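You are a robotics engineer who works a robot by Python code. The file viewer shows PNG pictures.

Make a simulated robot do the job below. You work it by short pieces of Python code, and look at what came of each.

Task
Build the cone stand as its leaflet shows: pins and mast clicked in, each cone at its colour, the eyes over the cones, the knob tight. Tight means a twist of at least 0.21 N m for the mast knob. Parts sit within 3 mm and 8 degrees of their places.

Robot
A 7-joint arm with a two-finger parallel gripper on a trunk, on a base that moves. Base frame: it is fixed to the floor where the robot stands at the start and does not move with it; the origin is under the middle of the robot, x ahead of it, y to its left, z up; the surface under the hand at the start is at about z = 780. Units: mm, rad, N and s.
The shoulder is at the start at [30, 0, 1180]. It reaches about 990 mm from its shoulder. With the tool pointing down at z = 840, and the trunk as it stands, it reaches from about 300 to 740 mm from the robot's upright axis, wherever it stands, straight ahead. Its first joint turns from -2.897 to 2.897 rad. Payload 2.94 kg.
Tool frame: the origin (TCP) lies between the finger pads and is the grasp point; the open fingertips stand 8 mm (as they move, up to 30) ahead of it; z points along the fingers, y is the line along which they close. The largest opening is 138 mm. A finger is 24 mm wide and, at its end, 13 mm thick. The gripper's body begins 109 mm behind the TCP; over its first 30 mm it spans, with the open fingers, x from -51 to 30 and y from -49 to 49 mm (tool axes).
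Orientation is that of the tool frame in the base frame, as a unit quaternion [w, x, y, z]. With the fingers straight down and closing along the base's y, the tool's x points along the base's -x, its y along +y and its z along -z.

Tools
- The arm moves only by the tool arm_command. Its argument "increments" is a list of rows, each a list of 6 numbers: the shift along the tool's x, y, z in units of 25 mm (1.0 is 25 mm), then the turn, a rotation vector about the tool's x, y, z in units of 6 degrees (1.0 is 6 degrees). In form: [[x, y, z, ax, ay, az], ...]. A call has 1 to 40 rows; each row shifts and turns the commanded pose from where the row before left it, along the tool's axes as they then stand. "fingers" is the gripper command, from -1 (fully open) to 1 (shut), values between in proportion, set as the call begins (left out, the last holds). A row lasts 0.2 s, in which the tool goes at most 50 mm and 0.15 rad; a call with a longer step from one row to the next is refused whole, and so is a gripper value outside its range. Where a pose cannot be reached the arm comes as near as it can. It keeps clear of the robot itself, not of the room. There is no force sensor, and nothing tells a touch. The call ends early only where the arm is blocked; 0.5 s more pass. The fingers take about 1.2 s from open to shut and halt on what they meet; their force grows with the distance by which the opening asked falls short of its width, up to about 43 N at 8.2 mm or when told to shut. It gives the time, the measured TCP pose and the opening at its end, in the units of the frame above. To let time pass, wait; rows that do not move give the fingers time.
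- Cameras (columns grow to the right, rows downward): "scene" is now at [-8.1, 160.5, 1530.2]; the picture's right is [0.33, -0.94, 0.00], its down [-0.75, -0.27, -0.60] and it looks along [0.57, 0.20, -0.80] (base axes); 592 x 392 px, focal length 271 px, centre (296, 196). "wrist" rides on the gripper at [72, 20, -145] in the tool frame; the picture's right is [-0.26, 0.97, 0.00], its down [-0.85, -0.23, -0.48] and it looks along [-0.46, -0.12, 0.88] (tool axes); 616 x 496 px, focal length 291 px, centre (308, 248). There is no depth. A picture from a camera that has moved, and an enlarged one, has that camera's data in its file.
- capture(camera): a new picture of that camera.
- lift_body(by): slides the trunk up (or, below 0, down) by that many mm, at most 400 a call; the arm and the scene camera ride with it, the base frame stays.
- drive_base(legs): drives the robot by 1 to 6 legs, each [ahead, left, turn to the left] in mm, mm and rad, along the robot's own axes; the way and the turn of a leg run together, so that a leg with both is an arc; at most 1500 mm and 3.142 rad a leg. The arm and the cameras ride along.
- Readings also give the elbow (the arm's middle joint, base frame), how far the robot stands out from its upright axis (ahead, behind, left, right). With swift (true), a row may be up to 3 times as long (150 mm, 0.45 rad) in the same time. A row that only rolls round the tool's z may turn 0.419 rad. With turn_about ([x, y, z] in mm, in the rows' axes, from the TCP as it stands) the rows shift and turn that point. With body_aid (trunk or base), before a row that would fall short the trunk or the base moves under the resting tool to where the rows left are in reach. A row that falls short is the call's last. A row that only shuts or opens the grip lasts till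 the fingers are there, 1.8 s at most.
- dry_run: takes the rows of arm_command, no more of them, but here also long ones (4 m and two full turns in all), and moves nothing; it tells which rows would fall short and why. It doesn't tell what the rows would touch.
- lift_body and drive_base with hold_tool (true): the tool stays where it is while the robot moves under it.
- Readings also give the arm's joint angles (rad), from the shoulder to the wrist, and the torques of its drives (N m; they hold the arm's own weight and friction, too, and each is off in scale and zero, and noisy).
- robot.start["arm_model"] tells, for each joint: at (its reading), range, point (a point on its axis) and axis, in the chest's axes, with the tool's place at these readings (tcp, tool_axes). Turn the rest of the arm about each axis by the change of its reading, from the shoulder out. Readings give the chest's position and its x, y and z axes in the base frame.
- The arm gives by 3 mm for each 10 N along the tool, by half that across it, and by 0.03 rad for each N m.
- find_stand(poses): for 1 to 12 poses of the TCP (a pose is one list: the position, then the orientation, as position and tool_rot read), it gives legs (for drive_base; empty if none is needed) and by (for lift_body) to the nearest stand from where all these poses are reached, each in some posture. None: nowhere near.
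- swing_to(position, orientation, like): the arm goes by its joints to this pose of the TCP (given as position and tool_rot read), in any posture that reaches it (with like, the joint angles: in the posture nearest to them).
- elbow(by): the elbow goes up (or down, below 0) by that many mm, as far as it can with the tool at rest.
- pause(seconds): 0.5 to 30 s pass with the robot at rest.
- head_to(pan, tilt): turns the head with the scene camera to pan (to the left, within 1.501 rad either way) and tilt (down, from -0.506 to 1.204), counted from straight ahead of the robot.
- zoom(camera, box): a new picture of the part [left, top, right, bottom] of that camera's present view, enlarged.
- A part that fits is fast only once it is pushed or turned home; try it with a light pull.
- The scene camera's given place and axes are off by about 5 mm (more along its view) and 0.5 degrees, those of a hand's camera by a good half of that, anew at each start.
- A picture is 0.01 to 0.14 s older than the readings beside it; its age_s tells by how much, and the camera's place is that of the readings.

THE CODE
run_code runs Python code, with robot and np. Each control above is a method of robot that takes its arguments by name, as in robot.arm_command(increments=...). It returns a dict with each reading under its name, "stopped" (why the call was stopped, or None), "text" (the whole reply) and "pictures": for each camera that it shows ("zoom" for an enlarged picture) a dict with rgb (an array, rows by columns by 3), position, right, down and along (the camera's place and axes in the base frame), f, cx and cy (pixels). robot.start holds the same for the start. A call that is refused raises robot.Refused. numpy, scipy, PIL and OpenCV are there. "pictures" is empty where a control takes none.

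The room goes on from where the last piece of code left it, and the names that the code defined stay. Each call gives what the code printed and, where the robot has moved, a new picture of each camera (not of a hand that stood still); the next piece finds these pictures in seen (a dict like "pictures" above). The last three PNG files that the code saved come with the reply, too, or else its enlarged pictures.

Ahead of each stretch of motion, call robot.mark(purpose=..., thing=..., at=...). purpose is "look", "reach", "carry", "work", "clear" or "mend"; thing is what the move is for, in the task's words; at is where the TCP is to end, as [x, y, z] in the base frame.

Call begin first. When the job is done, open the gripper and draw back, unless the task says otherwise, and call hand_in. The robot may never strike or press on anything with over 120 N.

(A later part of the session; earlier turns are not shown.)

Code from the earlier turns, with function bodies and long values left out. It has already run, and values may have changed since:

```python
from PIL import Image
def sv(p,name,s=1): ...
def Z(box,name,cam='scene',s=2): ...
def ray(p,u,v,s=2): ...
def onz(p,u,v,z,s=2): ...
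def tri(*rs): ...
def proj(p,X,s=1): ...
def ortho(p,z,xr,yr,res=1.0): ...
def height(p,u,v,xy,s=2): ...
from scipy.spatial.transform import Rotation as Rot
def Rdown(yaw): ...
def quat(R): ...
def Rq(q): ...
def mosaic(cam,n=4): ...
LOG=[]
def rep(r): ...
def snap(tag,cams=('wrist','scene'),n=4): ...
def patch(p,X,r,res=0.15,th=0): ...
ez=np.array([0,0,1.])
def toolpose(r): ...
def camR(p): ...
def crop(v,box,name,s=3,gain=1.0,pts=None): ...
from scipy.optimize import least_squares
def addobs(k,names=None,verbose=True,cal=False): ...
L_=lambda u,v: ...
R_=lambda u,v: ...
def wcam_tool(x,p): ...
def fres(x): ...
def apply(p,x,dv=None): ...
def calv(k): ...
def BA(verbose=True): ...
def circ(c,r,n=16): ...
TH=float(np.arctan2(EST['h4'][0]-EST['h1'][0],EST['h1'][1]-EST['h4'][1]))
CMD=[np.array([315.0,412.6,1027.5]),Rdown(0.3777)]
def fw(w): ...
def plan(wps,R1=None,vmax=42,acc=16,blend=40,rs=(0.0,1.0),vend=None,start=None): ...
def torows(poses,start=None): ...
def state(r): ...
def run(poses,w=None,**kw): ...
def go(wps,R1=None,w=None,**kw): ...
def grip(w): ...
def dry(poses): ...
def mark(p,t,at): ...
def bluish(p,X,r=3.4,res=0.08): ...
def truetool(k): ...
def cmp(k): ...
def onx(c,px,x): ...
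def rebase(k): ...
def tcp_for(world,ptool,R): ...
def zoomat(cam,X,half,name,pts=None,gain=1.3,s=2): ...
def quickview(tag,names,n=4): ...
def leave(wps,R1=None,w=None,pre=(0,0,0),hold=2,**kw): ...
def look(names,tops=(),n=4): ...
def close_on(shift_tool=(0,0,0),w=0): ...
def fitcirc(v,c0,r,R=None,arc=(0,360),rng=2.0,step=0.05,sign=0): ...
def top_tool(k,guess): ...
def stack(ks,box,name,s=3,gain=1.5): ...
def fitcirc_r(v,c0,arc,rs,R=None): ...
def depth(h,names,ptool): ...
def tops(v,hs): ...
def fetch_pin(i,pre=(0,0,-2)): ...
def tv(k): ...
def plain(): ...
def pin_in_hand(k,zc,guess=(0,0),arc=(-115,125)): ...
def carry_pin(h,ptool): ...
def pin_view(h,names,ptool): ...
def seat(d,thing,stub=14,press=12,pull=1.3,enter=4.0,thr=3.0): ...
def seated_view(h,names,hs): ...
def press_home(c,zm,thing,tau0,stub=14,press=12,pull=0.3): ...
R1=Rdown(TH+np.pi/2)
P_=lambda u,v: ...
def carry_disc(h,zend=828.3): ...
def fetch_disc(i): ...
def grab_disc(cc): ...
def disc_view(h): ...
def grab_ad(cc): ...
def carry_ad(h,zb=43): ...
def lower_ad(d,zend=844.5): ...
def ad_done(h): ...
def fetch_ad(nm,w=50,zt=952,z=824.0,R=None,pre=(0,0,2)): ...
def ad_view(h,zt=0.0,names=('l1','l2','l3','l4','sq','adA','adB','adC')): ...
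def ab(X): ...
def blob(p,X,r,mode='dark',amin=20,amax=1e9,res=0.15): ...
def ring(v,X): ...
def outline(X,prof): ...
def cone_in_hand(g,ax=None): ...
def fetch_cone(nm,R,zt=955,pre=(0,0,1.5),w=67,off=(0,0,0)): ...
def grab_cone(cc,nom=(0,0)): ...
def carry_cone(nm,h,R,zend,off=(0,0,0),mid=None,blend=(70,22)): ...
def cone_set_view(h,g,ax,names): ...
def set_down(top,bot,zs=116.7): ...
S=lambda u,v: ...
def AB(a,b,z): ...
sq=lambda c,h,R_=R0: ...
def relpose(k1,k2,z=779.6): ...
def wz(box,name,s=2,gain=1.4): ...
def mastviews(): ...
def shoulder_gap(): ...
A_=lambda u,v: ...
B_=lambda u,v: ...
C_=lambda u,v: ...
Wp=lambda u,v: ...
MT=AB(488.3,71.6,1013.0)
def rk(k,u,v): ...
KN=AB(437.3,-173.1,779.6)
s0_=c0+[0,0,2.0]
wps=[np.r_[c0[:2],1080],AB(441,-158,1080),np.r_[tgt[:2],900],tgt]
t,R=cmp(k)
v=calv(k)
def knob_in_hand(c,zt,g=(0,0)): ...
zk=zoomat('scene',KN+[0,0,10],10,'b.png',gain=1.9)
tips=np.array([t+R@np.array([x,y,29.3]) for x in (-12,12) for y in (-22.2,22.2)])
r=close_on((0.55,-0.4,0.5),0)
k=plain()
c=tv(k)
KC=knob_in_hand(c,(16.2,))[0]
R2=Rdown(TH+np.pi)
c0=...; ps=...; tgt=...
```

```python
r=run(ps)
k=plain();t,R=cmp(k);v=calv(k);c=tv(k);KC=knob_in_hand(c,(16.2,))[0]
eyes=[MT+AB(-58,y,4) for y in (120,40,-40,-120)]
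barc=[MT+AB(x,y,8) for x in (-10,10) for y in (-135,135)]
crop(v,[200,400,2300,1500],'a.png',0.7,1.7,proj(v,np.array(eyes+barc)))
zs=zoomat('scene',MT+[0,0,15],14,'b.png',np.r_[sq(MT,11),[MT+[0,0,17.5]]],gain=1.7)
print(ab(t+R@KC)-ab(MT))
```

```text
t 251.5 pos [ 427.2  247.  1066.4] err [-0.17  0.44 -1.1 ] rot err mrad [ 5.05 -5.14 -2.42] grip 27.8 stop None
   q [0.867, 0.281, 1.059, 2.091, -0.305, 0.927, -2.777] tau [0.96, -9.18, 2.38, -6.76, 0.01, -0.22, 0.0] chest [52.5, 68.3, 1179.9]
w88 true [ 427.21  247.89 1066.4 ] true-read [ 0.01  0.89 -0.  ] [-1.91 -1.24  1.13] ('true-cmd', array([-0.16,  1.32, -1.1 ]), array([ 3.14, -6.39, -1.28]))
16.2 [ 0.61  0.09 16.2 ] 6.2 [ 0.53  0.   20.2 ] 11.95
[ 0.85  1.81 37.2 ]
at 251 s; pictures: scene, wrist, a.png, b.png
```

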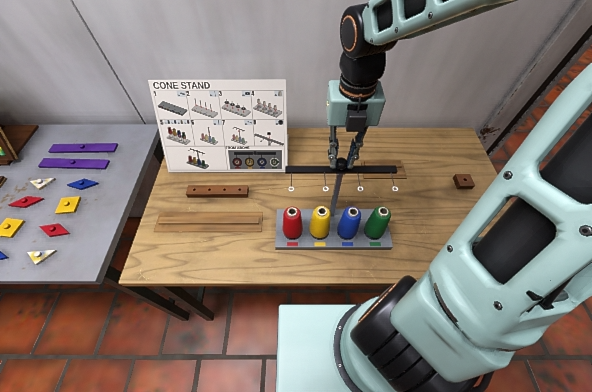

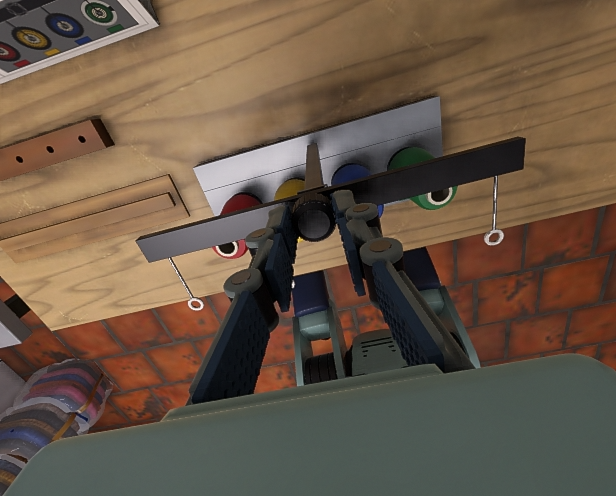

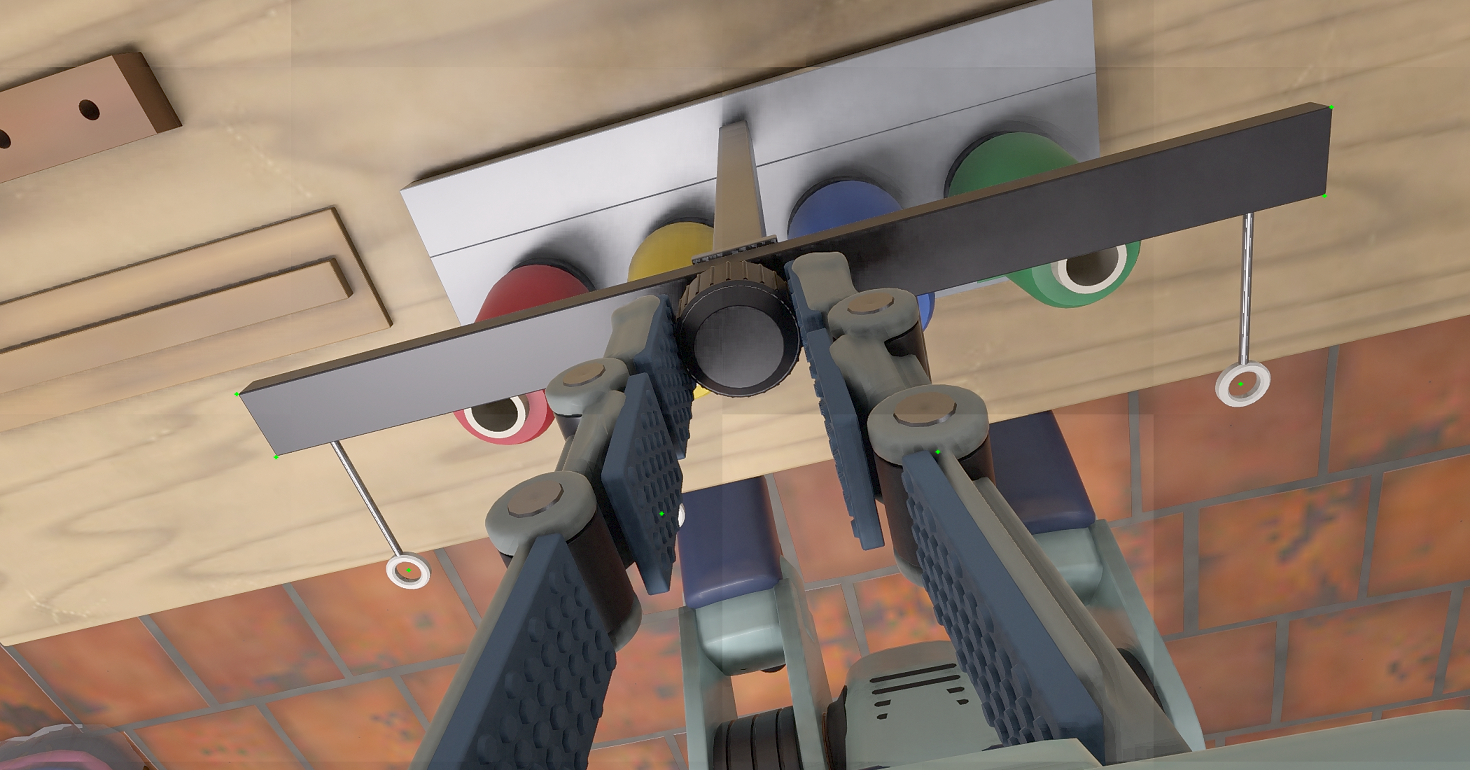

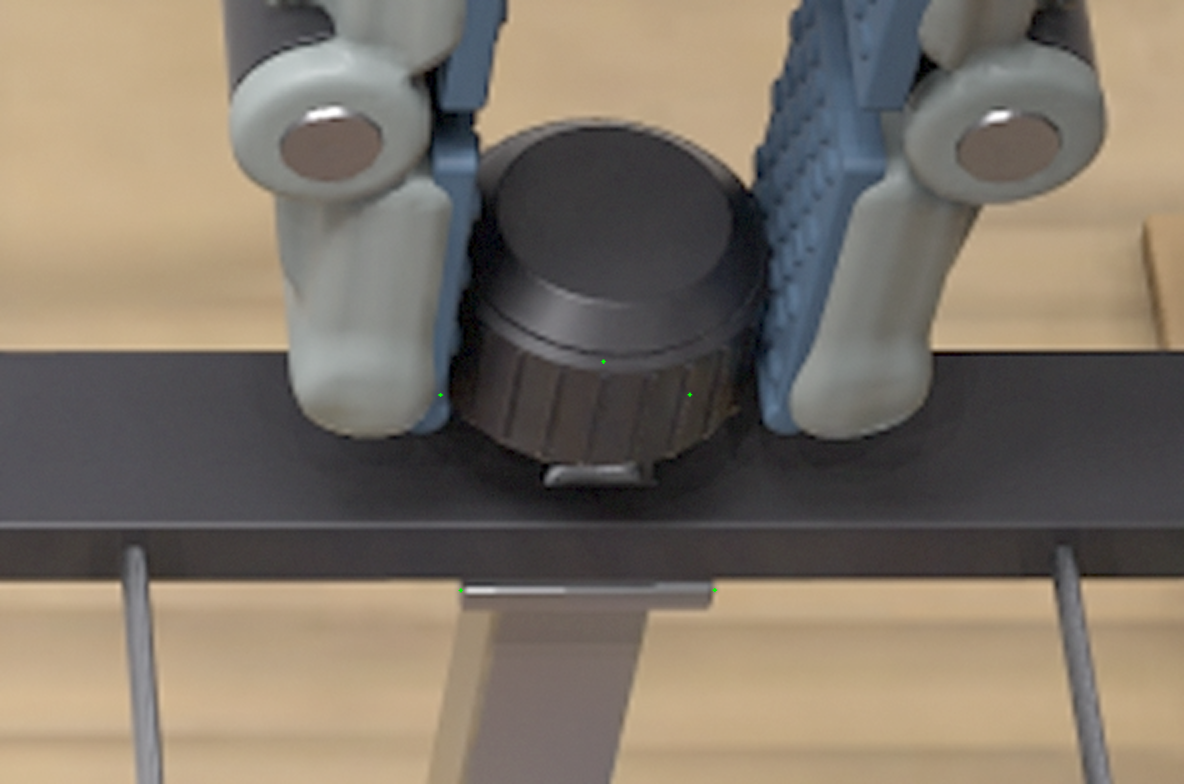

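```python
def tiles(c,cs,name,h=50,s=6,gain=1.7,pts=None):
    ims=[];org=[]
    for q in cs:
        x0,y0=int(q[0])-h,int(q[1])-h;org.append((x0,y0));crop(c,[x0,y0,x0+2*h,y0+2*h],'t.png',s,gain,pts);ims.append(np.array(Image.open('t.png')))
    rows_=[np.concatenate(ims[i:i+3],1) for i in range(0,len(ims),3)]
    Image.fromarray(np.concatenate(rows_,0)).save(name);return org
flc=[MT+AB(11,11,0),MT+AB(11,-11,0)]
cs=proj(v,np.array(barc+flc));org=tiles(c,cs,'a.png',h=25,s=8);print(org,cs)
```

```text
[(2067, 654), (569, 1028), (2077, 527), (513, 938), (1162, 747), (1285, 715)] [[2092.27  679.8 ]
 [ 594.43 1053.1 ]
 [2102.17  552.97]
 [ 538.23  963.13]
 [1187.76  772.61]
 [1310.05  740.25]]
at 251 s; pictures: t.png, a.png
```

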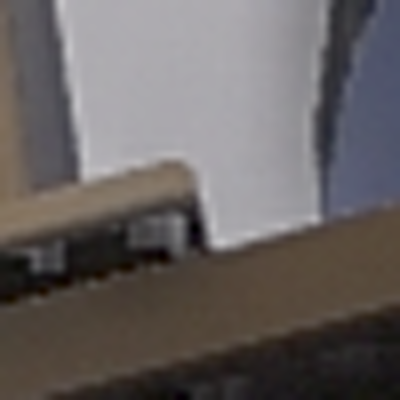

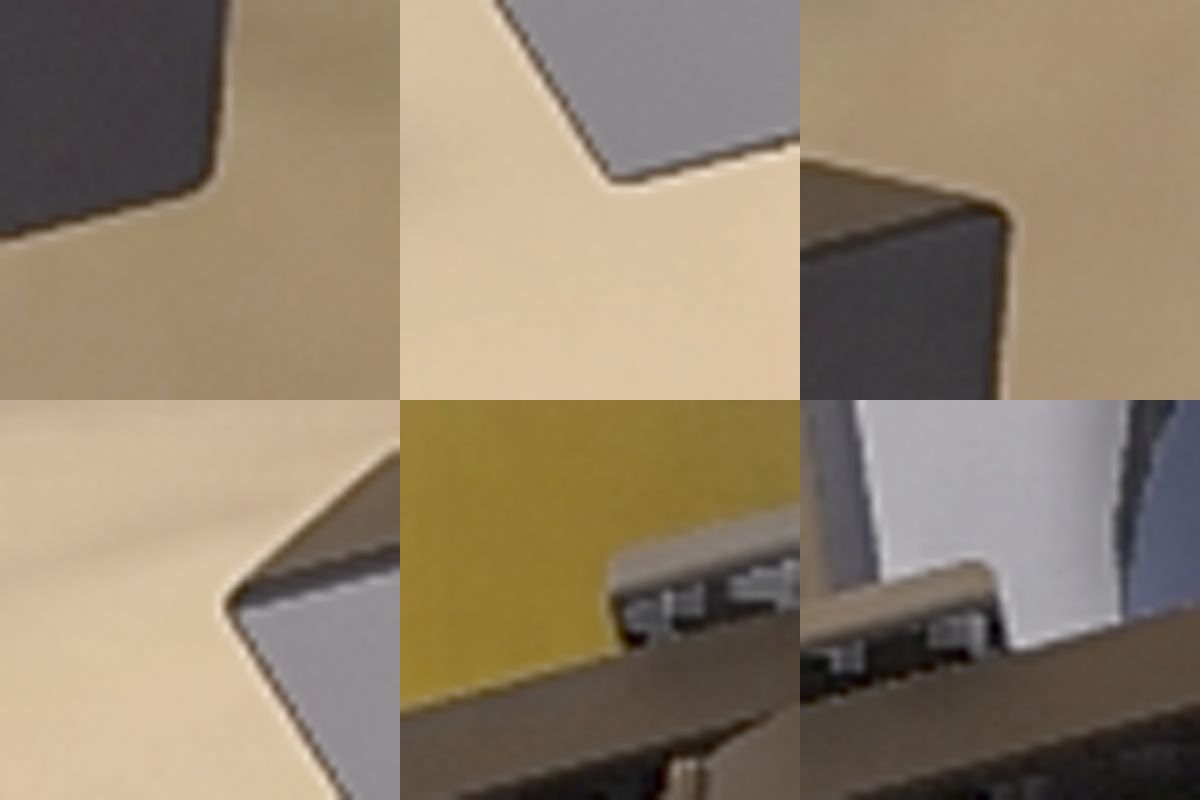

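```python
pk=[(213,187),(213,187),(212,203),(222,203),(208,195),(197,190)]
uv=np.array([(o[0]+p[0]/8,o[1]+p[1]/8) for o,p in zip(org,pk)])
def fit_top(c,uv,mod,t,R):
    mod=np.array(mod)-MT;g=R.T@(MT-t)
    def f(x):
        Q=Rot.from_rotvec(x[3:]).as_matrix()@R.T
        return np.r_[((proj(c,mod@Q.T+x[:3])-uv)/0.5).ravel(),x[3:]/0.006]
    s=least_squares(f,np.r_[g,0,0,0]);Q=Rot.from_rotvec(s.x[3:]).as_matrix()@R.T
    print('flange in tool',s.x[:3],'rot',s.x[3:]*1000,'res',np.round(s.fun[:-3]*0.5,1));return s.x[:3],Q
barm=[MT+AB(x,y,7.85) for x in (-9.85,9.85) for y in (-134.85,134.85)]
p_,Q_=fit_top(c,uv,barm+[MT+AB(10.9,10.9,-0.1),MT+AB(10.9,-10.9,-0.1)],t,R)
stud=p_+Q_@np.array([0,0,17.5]);print('stud top in tool',stud,'knob bottom',KC+[0,0,16],'mast axis',Q_@ez)
e=R@(KC+[0,0,16]-stud);print('knob-stud (a,b,z)',ab(e))
for z in (1049,1050,1051): print(z,ab(onz(zs,614,213,z))-ab(MT))
```

```text
flange in tool [-0.25  1.99 53.21] rot [-2.65  4.01 -1.43] res [-0.1 -0.2  0.2 -0.2 -0.  -0.5 -0.5 -0.6  0.4  0.5  0.   1. ]
stud top in tool [-0.2   1.93 35.7 ] knob bottom [ 0.61  0.09 32.2 ] mast axis [ 0. -0. -1.]
knob-stud (a,b,z) [0.79 1.84 3.51]
1049 [ 0.5   1.58 36.  ]
1050 [-0.38  1.79 37.  ]
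1051 [-1.26  2.01 38.  ]
at 251 s; pictures: none, as the robot has not moved
```

```python
c0=CMD[0].copy();d=AB(-0.4,-1.5,0);tau0=LOG[-1]['joint torques'][1];tau4=LOG[-1]['joint torques'][3]
mark('carry','mast knob',c0+d-[0,0,5])
r=run([(c0+d*f-[0,0,z],R2) for f,z in [(0.8,0.5),(1,1.5),(1,3),(1,4.5),(1,5.5)]]);print('dtau',r['joint torques'][1]-tau0,r['joint torques'][3]-tau4)
def knobview():
    k=plain();t,R=cmp(k);v=calv(k);c=tv(k);kc=knob_in_hand(c,(17,))[0]
    cs=proj(v,np.array(barc+flc));org=tiles(c,cs,'a.png',h=25,s=8)
    zs=zoomat('scene',MT+[0,0,15],14,'b.png',np.r_[sq(MT,11),[MT+[0,0,17.5]]],gain=1.7)
    return k,t,R,c,kc,org,zs
k,t,R,c,KC,org,zs=knobview()
```

```text
t 252.7 pos [ 427.7  245.9 1062.9] err [0.15 0.88 0.9 ] rot err mrad [ 5.05 -5.14 -4.38] grip 27.8 stop None
   q [0.866, 0.288, 1.052, 2.1, -0.314, 0.915, -2.773] tau [0.26, -8.35, 2.17, -6.38, -0.14, -0.11, 0.0] chest [52.7, 68.4, 1179.9]
dtau 0.8300000000000001 0.3799999999999999
w89 true [ 426.66  246.12 1062.01] true-read [-1.04  0.22 -0.89] [-1.07  0.4   1.52] ('true-cmd', array([-0.89,  1.1 ,  0.01]), array([ 3.98, -4.74, -2.86]))
17 [ 0.25  0.04 17.  ] 6.4 [ 0.13 -0.07 21.  ] 12.21
at 253 s; pictures: scene, wrist, t.png, a.png, b.png
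```

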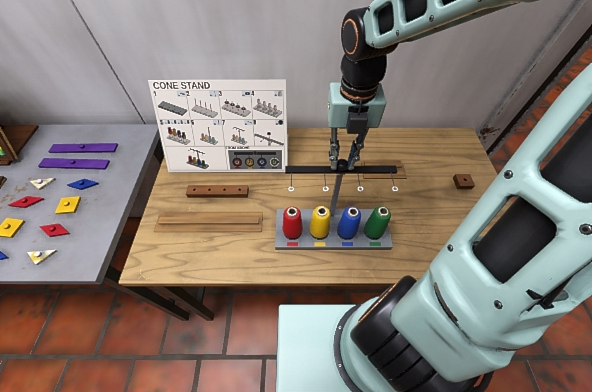

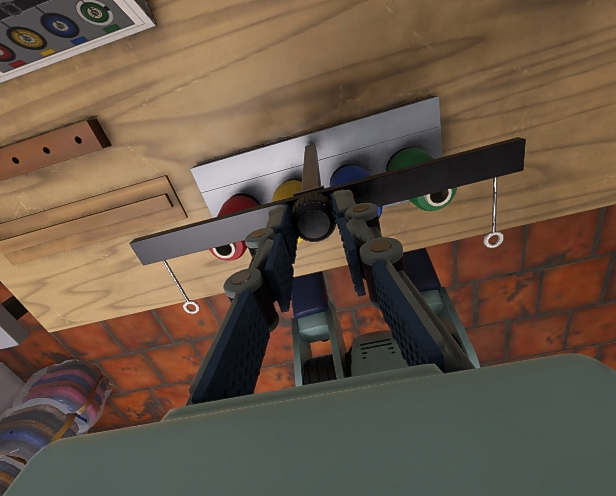

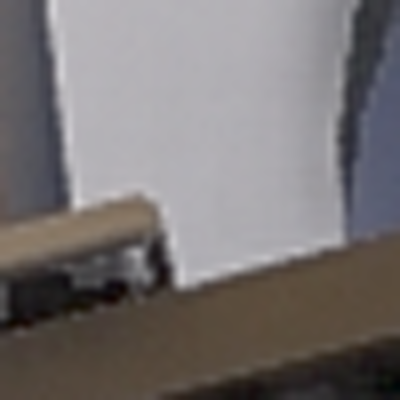

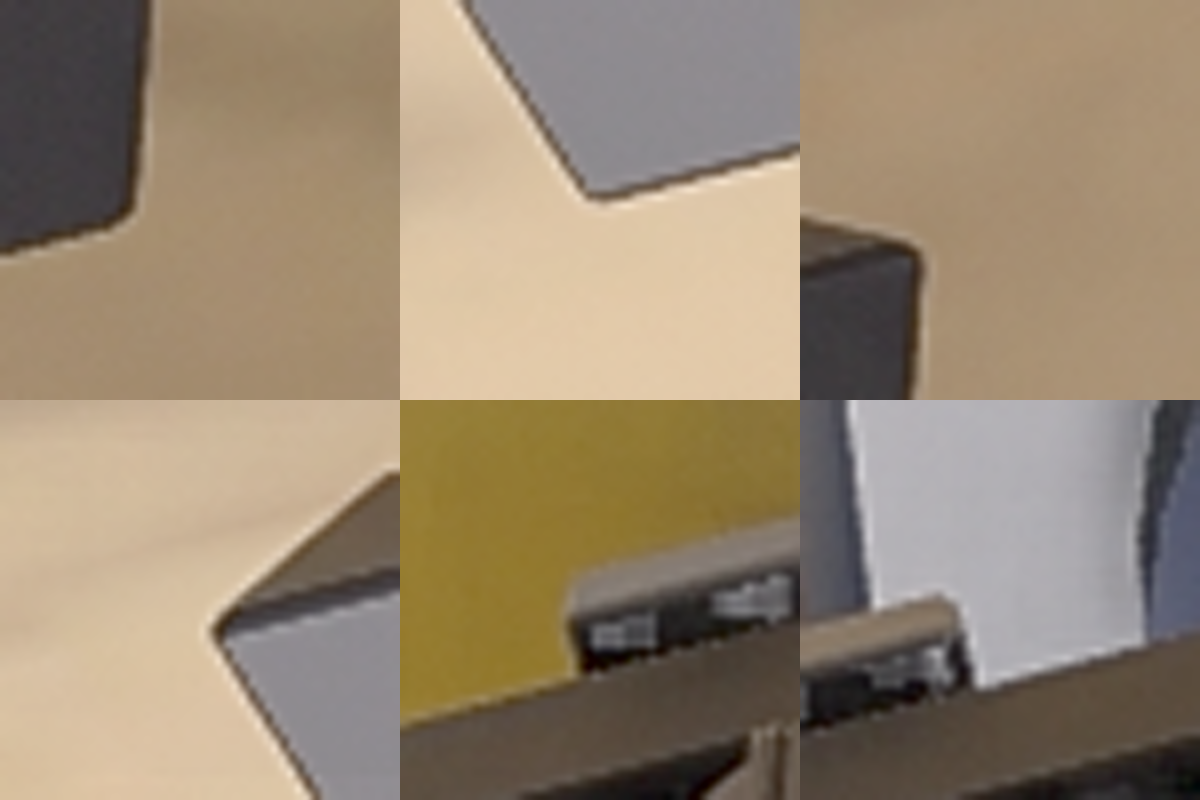

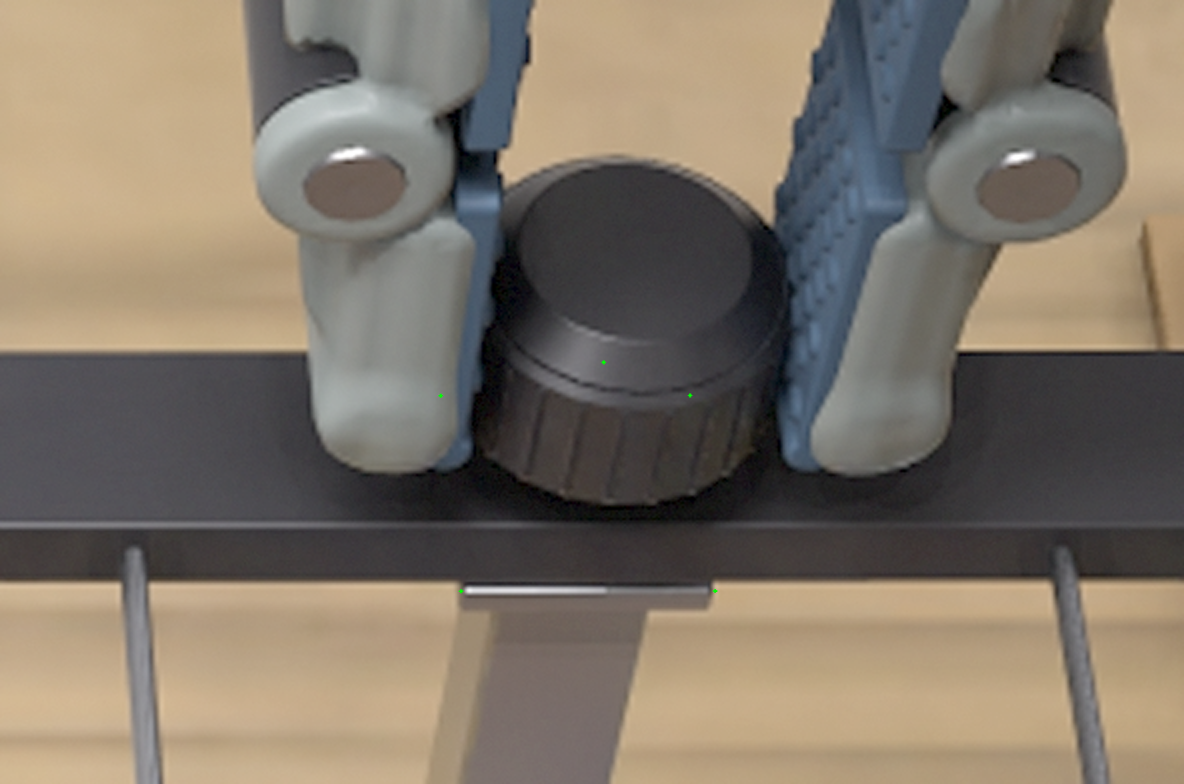

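```python
def knobfit(pk,org,c,t,R,KC):
    uv=np.array([(o[0]+p[0]/8,o[1]+p[1]/8) for o,p in zip(org,pk)])
    p_,Q_=fit_top(c,uv,barm+[MT+AB(10.9,10.9,-0.1),MT+AB(10.9,-10.9,-0.1)],t,R)
    stud=p_+Q_@np.array([0,0,17.5]);e=R@(KC+[0,0,16]-stud);print('stud top in tool',stud,'axis',Q_@ez*1000,'knob-stud (a,b,z)',ab(e));return e
e=knobfit([(132,222),(192,205),(122,247),(210,233),(166,217),(157,222)],org,c,t,R,KC)
for z in (1044,1045,1046): print(z,ab(onz(zs,635,252,z))-ab(MT))
```

```text
flange in tool [ 0.41 -0.44 49.4 ] rot [-1.25  5.13 -0.71] res [-0.4 -0.4  0.3 -0.3  0.1 -0.8 -0.6 -0.9  0.2  0.9  0.4  1.5]
stud top in tool [ 0.42 -0.49 31.9 ] axis [    0.75    -3.22 -1000.03] knob-stud (a,b,z) [-0.17 -0.53 -1.1 ]
1044 [ 0.66 -0.86 31.  ]
1045 [-0.21 -0.64 32.  ]
1046 [-1.08 -0.42 33.  ]
at 253 s; pictures: none, as the robot has not moved
```

```python
def roll(ang,step=0.41,start=None):
    p,Q=start or CMD;n=int(np.ceil(abs(ang)/step-1e-9))
    return [(p.copy(),Q@Rot.from_rotvec([0,0,ang*(i+1)/n]).as_matrix()) for i in range(n)]
c0=CMD[0]+AB(0.1,0.35,-1.6)
mark('work','mast knob',c0)
ps=[(c0,CMD[1]@Rot.from_rotvec([0,0,0.1]).as_matrix())]
ps+=roll(0.5,0.25,ps[-1]);ps+=roll(4.9,0.41,ps[-1])
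dry(ps)
r=run(ps)
def kz():
    zs=zoomat('scene',MT+[0,0,15],14,'b.png',np.r_[sq(MT,11),[MT+[0,0,17.5]]],gain=1.7);return zs
zs=kz();k=plain();t,R=cmp(k);v=calv(k);c=tv(k);KC=knob_in_hand(c,(17,))[0]
crop(v,[200,100,2300,1500],'a.png',0.65,1.7,proj(v,np.array(eyes+barc)))
```

```text
15 every row is in reach
t 256.2 pos [ 427.3  244.8 1057.9] err [-0.22 -0.58 -2.5 ] rot err mrad [ 1.1  -1.67 -6.36] grip 27.8 stop None
   q [0.143, 0.171, 0.23, 2.1, -0.052, 0.874, 2.482] tau [1.59, -14.09, -0.61, -7.92, -0.32, 0.12, 0.0] chest [53.5, 69.0, 1180.4]
w90 true [ 428.23  246.28 1057.64] true-read [ 0.93  1.48 -0.26] [-0.9  -1.25  3.17] ('true-cmd', array([ 0.71,  0.89, -2.76]), array([ 0.2 , -2.92, -3.19]))
17 [-1.21 -2.25 17.  ] 3.14 [-2.   -2.49 21.  ] 6.33
at 256 s; pictures: scene, wrist, b.png, a.png
```

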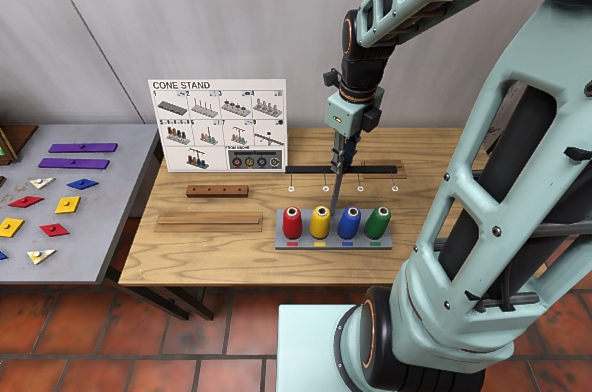

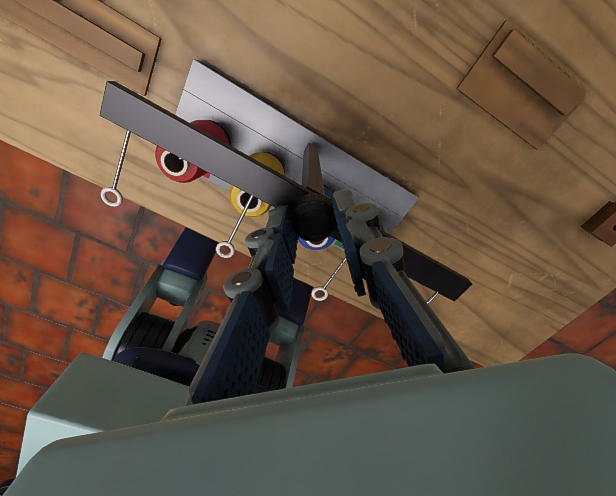

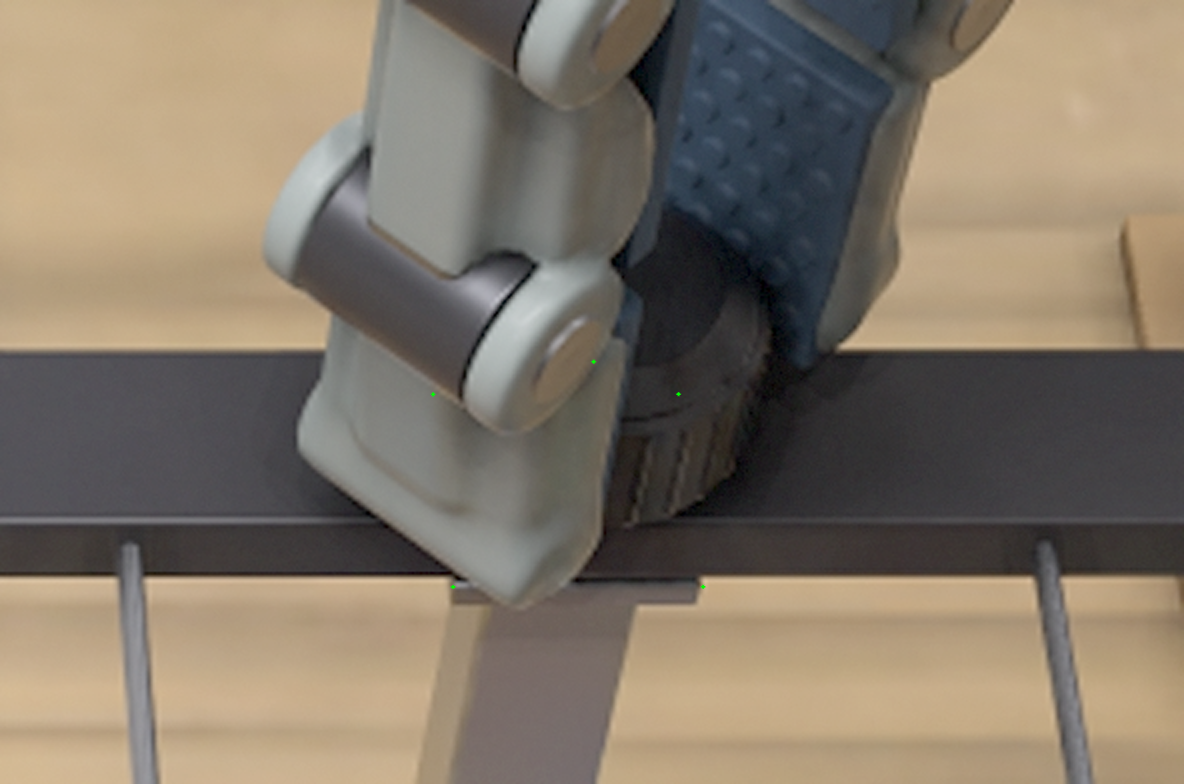

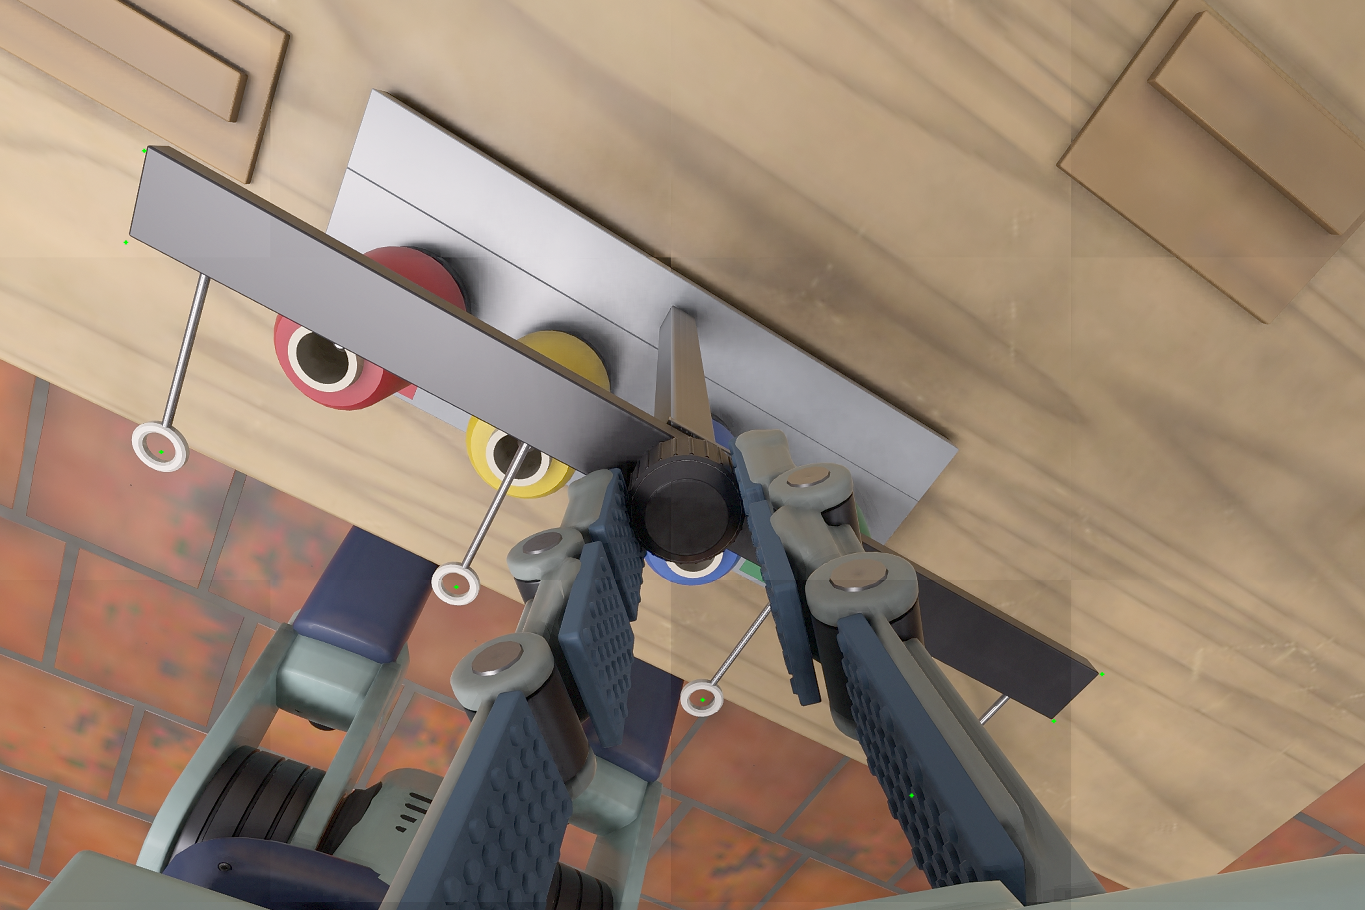

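```python
cs=proj(v,np.array(barc+[eyes[0],eyes[2]]));org=tiles(c,cs,'a.png',h=25,s=8);print(LOG[-1]['text'])
crop(c,[1130,740,1400,1000],'c.png',4,2.2,proj(c,np.r_[circ([0.25,0.04,17],9.6,24),circ([0.25,0.04,21],14,24)]))
g4=shoulder_gap()
```

```text
clock: 256.2
position: [427.3, 244.8, 1057.9]
tool_rot: [0.0, 0.838, 0.545, 0.001]
grip_width: 27.8
joint angles: [0.143, 0.171, 0.23, 2.1, -0.052, 0.874, 2.482]
joint torques: [1.59, -14.09, -0.61, -7.92, -0.32, 0.12, 0.0]
elbow: [169.6, 109.8, 1528.6]
joints allow a turn about the tool's z of: [0.524, -6.283]
trunk travel left (down, up): [-400.0, 54.0]
robot x, y, heading: [54.4, 69.3, 0.376]
stands out: [502.0, 283.0, 283.0, 283.0]
chest position: [53.5, 69.0, 1180.4]
chest axes: [[0.9294, 0.369, -0.0005], [-0.369, 0.9294, -0.0003], [0.0003, 0.0004, 1.0]]
head pan, tilt: [-0.002, 0.981]
groove 294.673482428115 shoulder 248.51434426229508 dist 10.171024257186161
at 256 s; pictures: a.png, c.png, b.png
```

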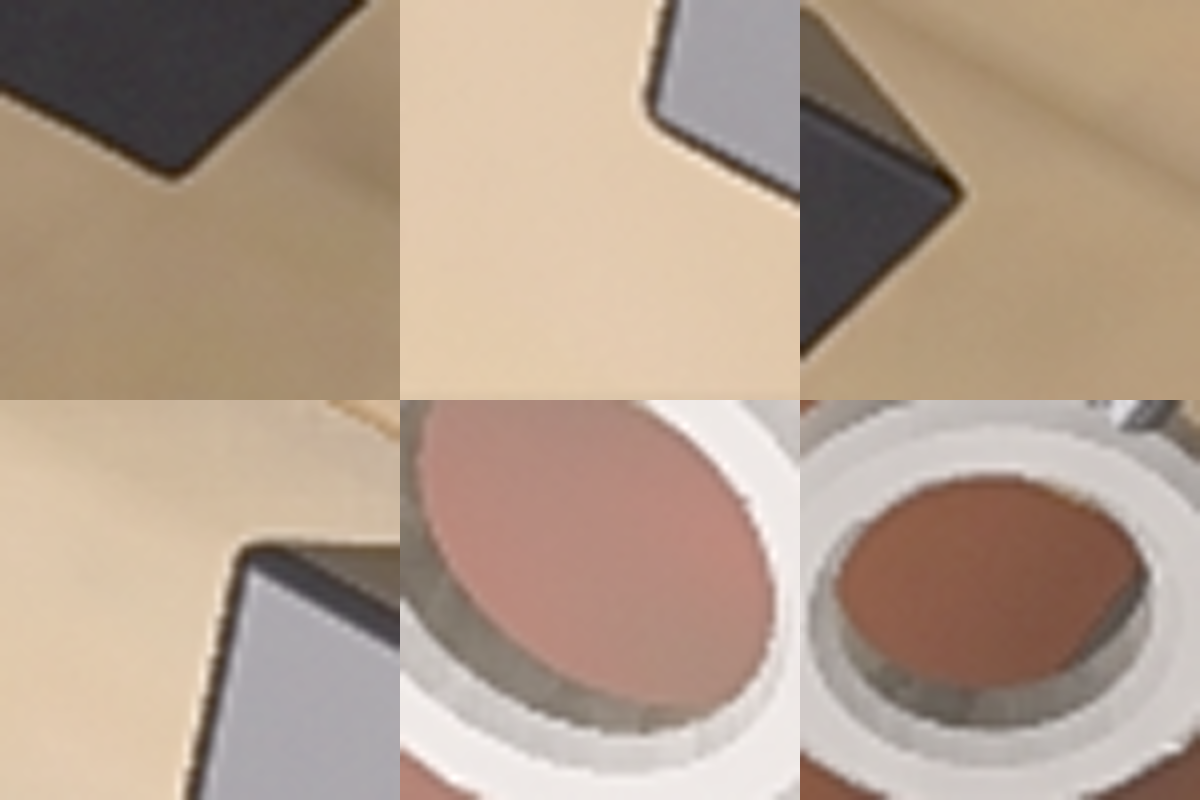

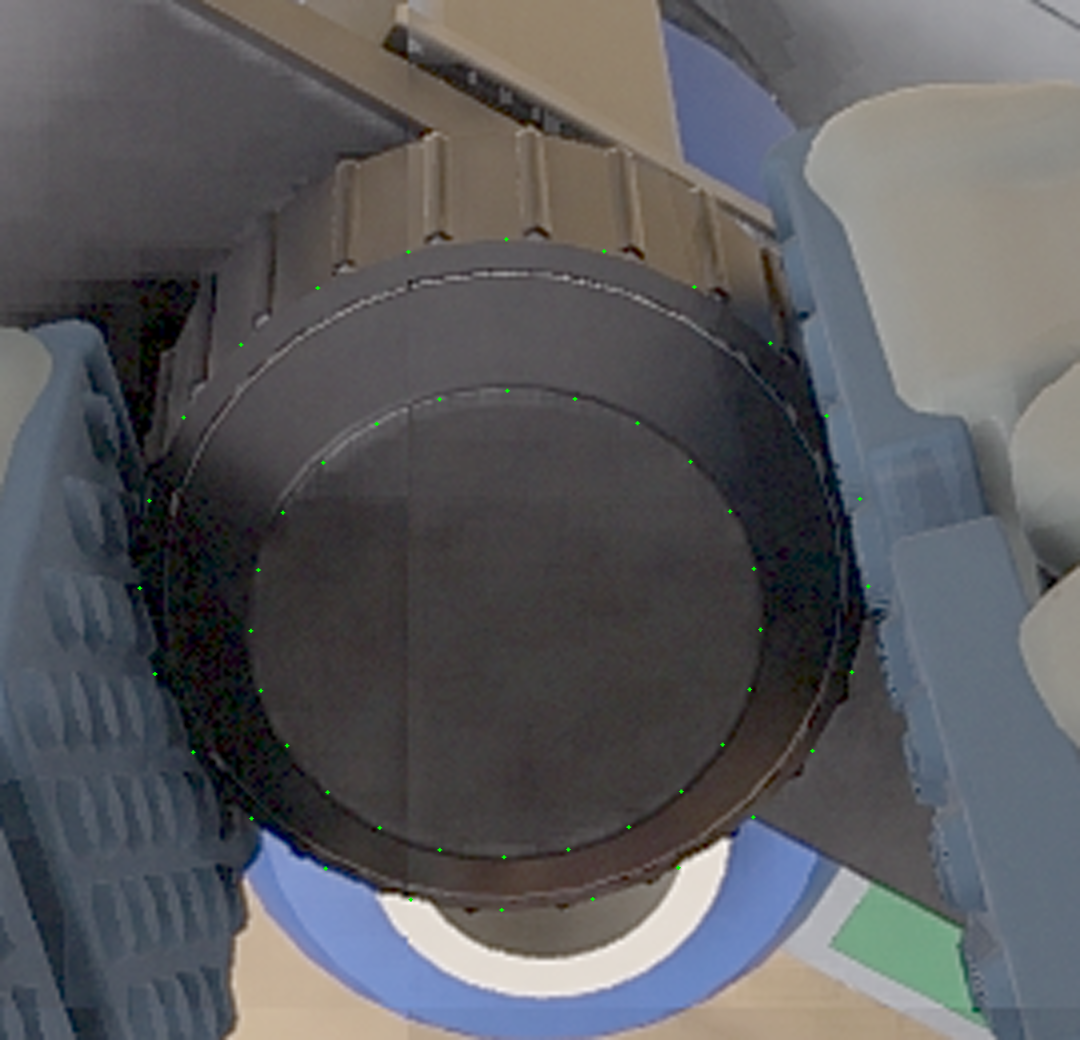

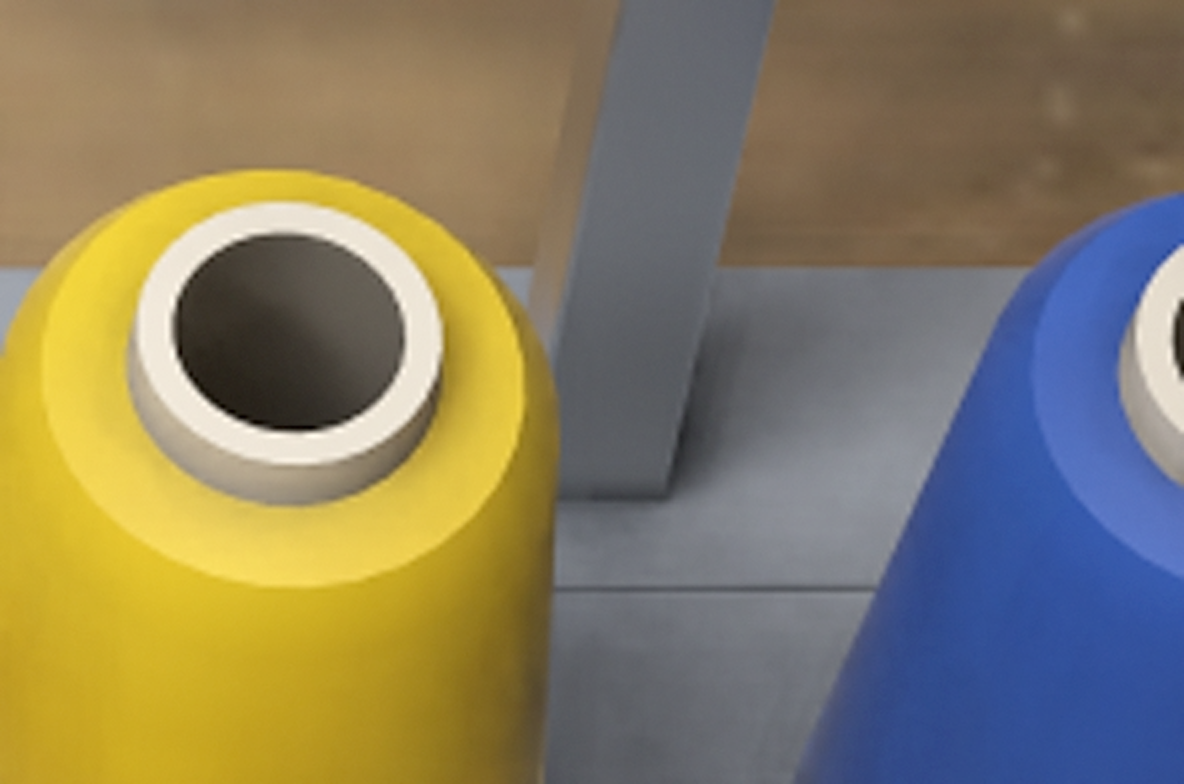

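```python
KC=np.array([0.25,0.04,17.])
pk=[(176,186),(243,122),(168,196),(238,141)]
uv=np.array([(o[0]+p[0]/8,o[1]+p[1]/8) for o,p in zip(org,pk)])
p_,Q_=fit_top(c,uv,barm,t,R)
stud=p_+Q_@np.array([0,0,17.5]);print('stud',stud,'knob-stud',ab(R@(KC+[0,0,16]-stud)),'gap to bar',p_[2]-8-33)
```

```text
flange in tool [ 0.2  -0.38 45.23] rot [-2.75 -1.1   5.29] res [-0.2 -0.  -0.2 -0.   0.2 -0.   0.2  0. ]
stud [ 0.24 -0.38 27.73] knob-stud [ 0.32 -0.3  -5.27] gap to bar 4.22645674650871
at 256 s; pictures: none, as the robot has not moved
```

```python
c0=CMD[0]+AB(-0.15,0.1,-2.6)
mark('work','mast knob',c0-[0,0,2])
ps=[(c0,CMD[1]),(c0,CMD[1])];ps+=roll(-5.5,0.4,ps[-1])
dry(ps)
r=run(ps,w=38)
k=plain();t,R=cmp(k);v=calv(k);c=tv(k);KC2=knob_in_hand(c,(17,))[0]
crop(c,[1080,700,1450,1040],'c.png',3,2.2,proj(c,np.r_[circ(KC2,9.6,24),circ(KC2+[0,0,4],14,24)]))
cs=proj(v,np.array(barc+flc));org=tiles(c,cs,'a.png',h=25,s=8);zs=kz()
```

```text
16 every row is in reach
t 259.8 pos [ 427.3  245.  1057.7] err [-0.04 -0.42 -0.1 ] rot err mrad [ 2.34 -1.59  1.88] grip 38.5 stop None
   q [0.862, 0.311, 1.059, 2.101, -0.344, 0.913, -2.752] tau [0.29, -8.74, 2.44, -6.58, -0.05, -0.03, 0.09] chest [52.9, 67.8, 1180.7]
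w91 true [ 426.55  245.12 1057.14] true-read [-0.75  0.12 -0.56] [-3.06  0.74  2.23] ('true-cmd', array([-0.79, -0.3 , -0.66]), array([-0.71, -0.84,  4.12]))
17 [ 0.77 -1.   17.  ] 7.01 [ 0.58 -1.04 21.  ] 12.67
at 260 s; pictures: scene, wrist, t.png, a.png, b.png
```

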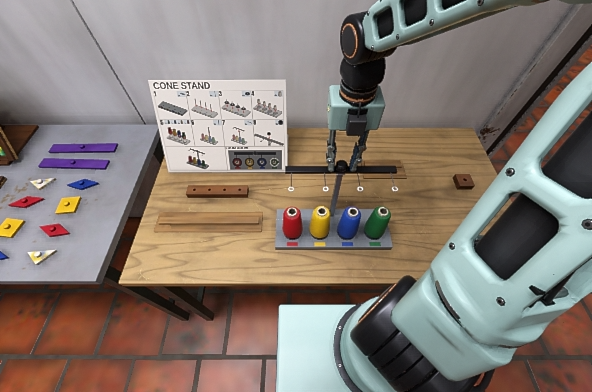

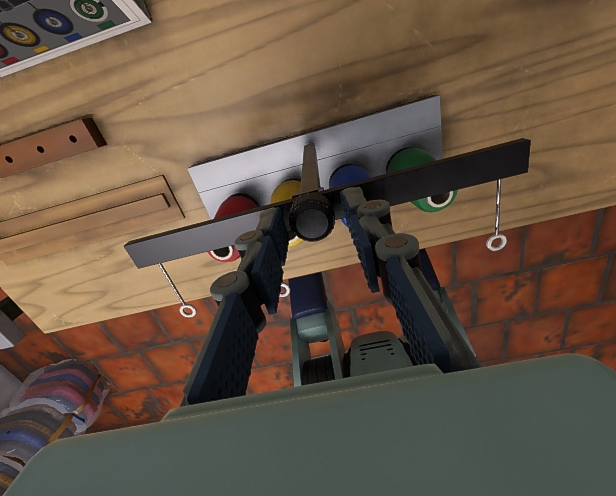

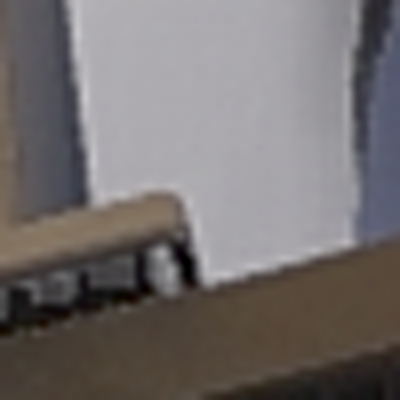

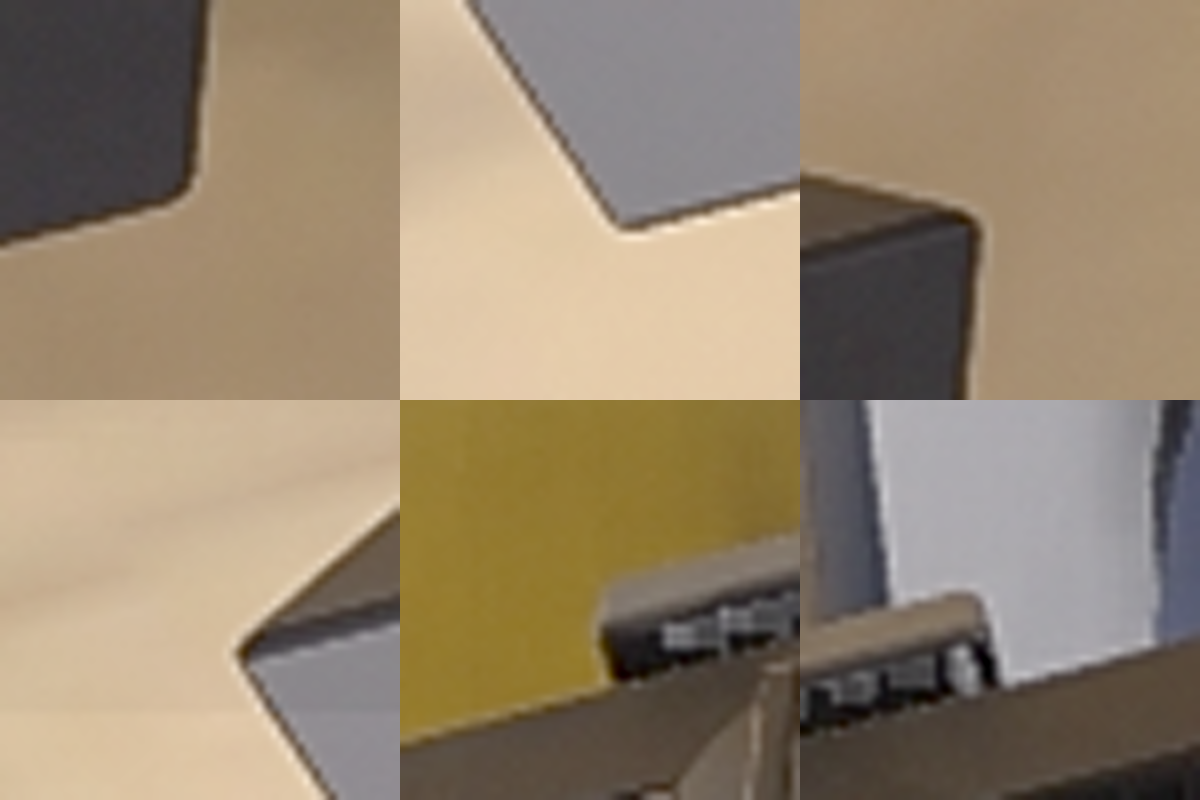

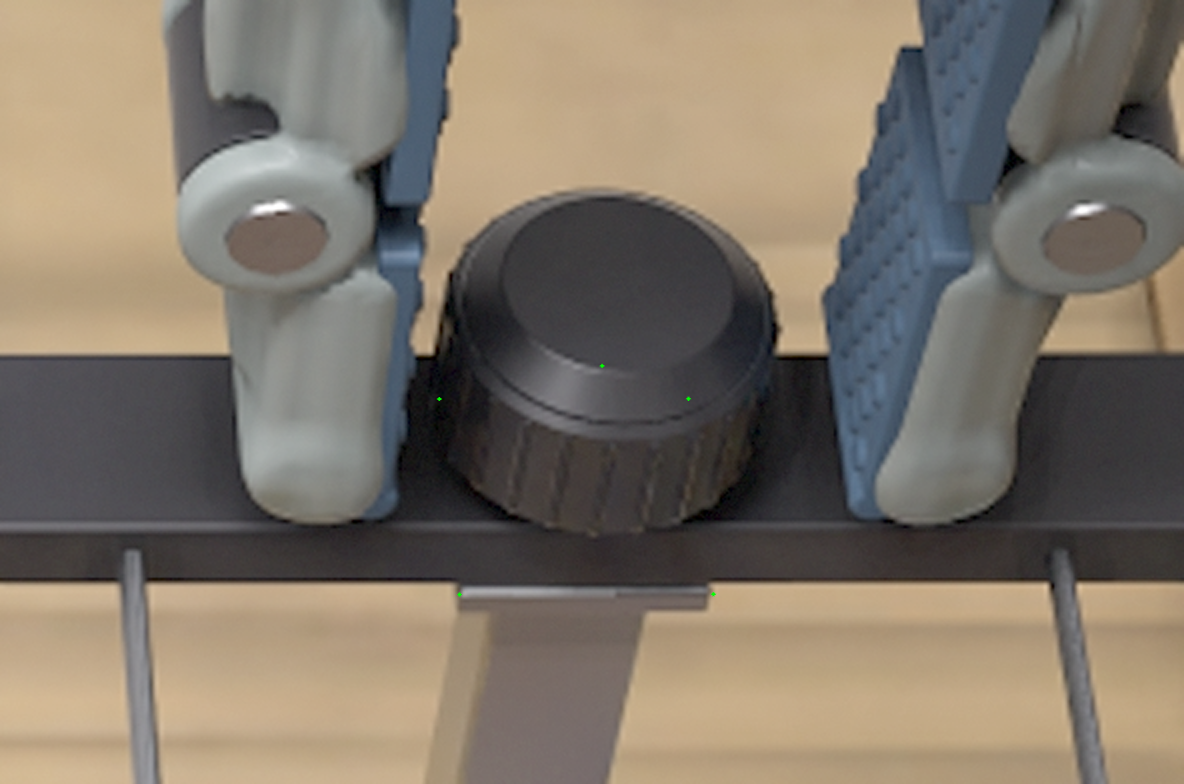

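```python
print('knob top by scene',ab(height(zs,619,283,MT)[0])-ab(MT))
e=knobfit([(188,200),(220,235),(182,213),(232,258),(199,228),(187,222)],org,c,t,R,KC2)
r=close_on((0.6,-0.8,0.3),0)
def screw(ang,feed,pre=0.0,step=0.41):
    ps=[];cur=(CMD[0].copy(),CMD[1].copy());n=max(1,int(np.ceil(ang/1.37-1e-9)));a=ang/n
    for i in range(n):
        a0=min(0.14,a);cur=(cur[0]-[0,0,feed/n+(pre if i==0 else 0)],cur[1]@Rot.from_rotvec([0,0,a0]).as_matrix());ps.append(cur)
        if a-a0>1e-6: ps+=roll(a-a0,step,cur);cur=ps[-1]
    return ps
mark('work','mast knob',CMD[0]-[0,0,2.5])
r=run(screw(2.74,2.2,0.4))
k=plain();t,R=cmp(k);v=calv(k);c=tv(k)
crop(c,[1080,700,1450,1040],'c.png',3,2.2,proj(c,np.r_[circ([0,0,17],9.6,24),circ([0,0,21],14,24)]))
cs=proj(v,np.array(barc+flc));print(cs);org=tiles(c,cs,'a.png',h=25,s=8);zs=kz()
```

```text
knob top by scene [ 0.01  0.03 28.25]
flange in tool [ 1.09 -0.82 43.96] rot [-0.96  5.16 -4.82] res [-0.1 -0.5  0.2 -0.2 -0.  -0.3 -0.5 -0.8  0.3  0.7  0.2  1.2]
stud top in tool [ 1.01 -0.82 26.46] axis [   -4.62     0.02 -1000.03] knob-stud (a,b,z) [-0.24  0.17 -6.54]
t 260.7 pos [ 427.3  245.2 1057.6] err [-0.3  -1.19  0.1 ] rot err mrad [ 0.37 -1.96 -2.42] grip 27.6 stop None
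   q [0.859, 0.309, 1.056, 2.101, -0.344, 0.913, -2.745] tau [0.39, -8.99, 2.55, -6.32, -0.05, -0.12, 0.01] chest [52.9, 67.9, 1180.7]
t 262.8 pos [ 427.9  246.2 1058.2] err [ 0.3  -0.19  3.3 ] rot err mrad [ 3.7   1.52 -4.75] grip 27.6 stop None
   q [0.398, 0.197, 0.513, 2.098, -0.124, 0.873, -0.209] tau [-0.29, -9.89, 0.71, -4.52, 0.07, 0.16, 0.05] chest [52.8, 67.7, 1180.6]
w92 true [ 427.84  247.16 1057.26] true-read [-0.06  0.96 -0.94] [-1.76 -1.51  1.58] ('true-cmd', array([0.23, 0.77, 2.36]), array([ 1.95,  0.01, -3.17]))
[[ 387.34  678.03]
 [2051.02  892.1 ]
 [ 413.96  801.25]
 [1997.79  995.  ]
 [1301.32  896.17]
 [1177.22  880.89]]
at 263 s; pictures: scene, wrist, t.png, a.png, b.png
```

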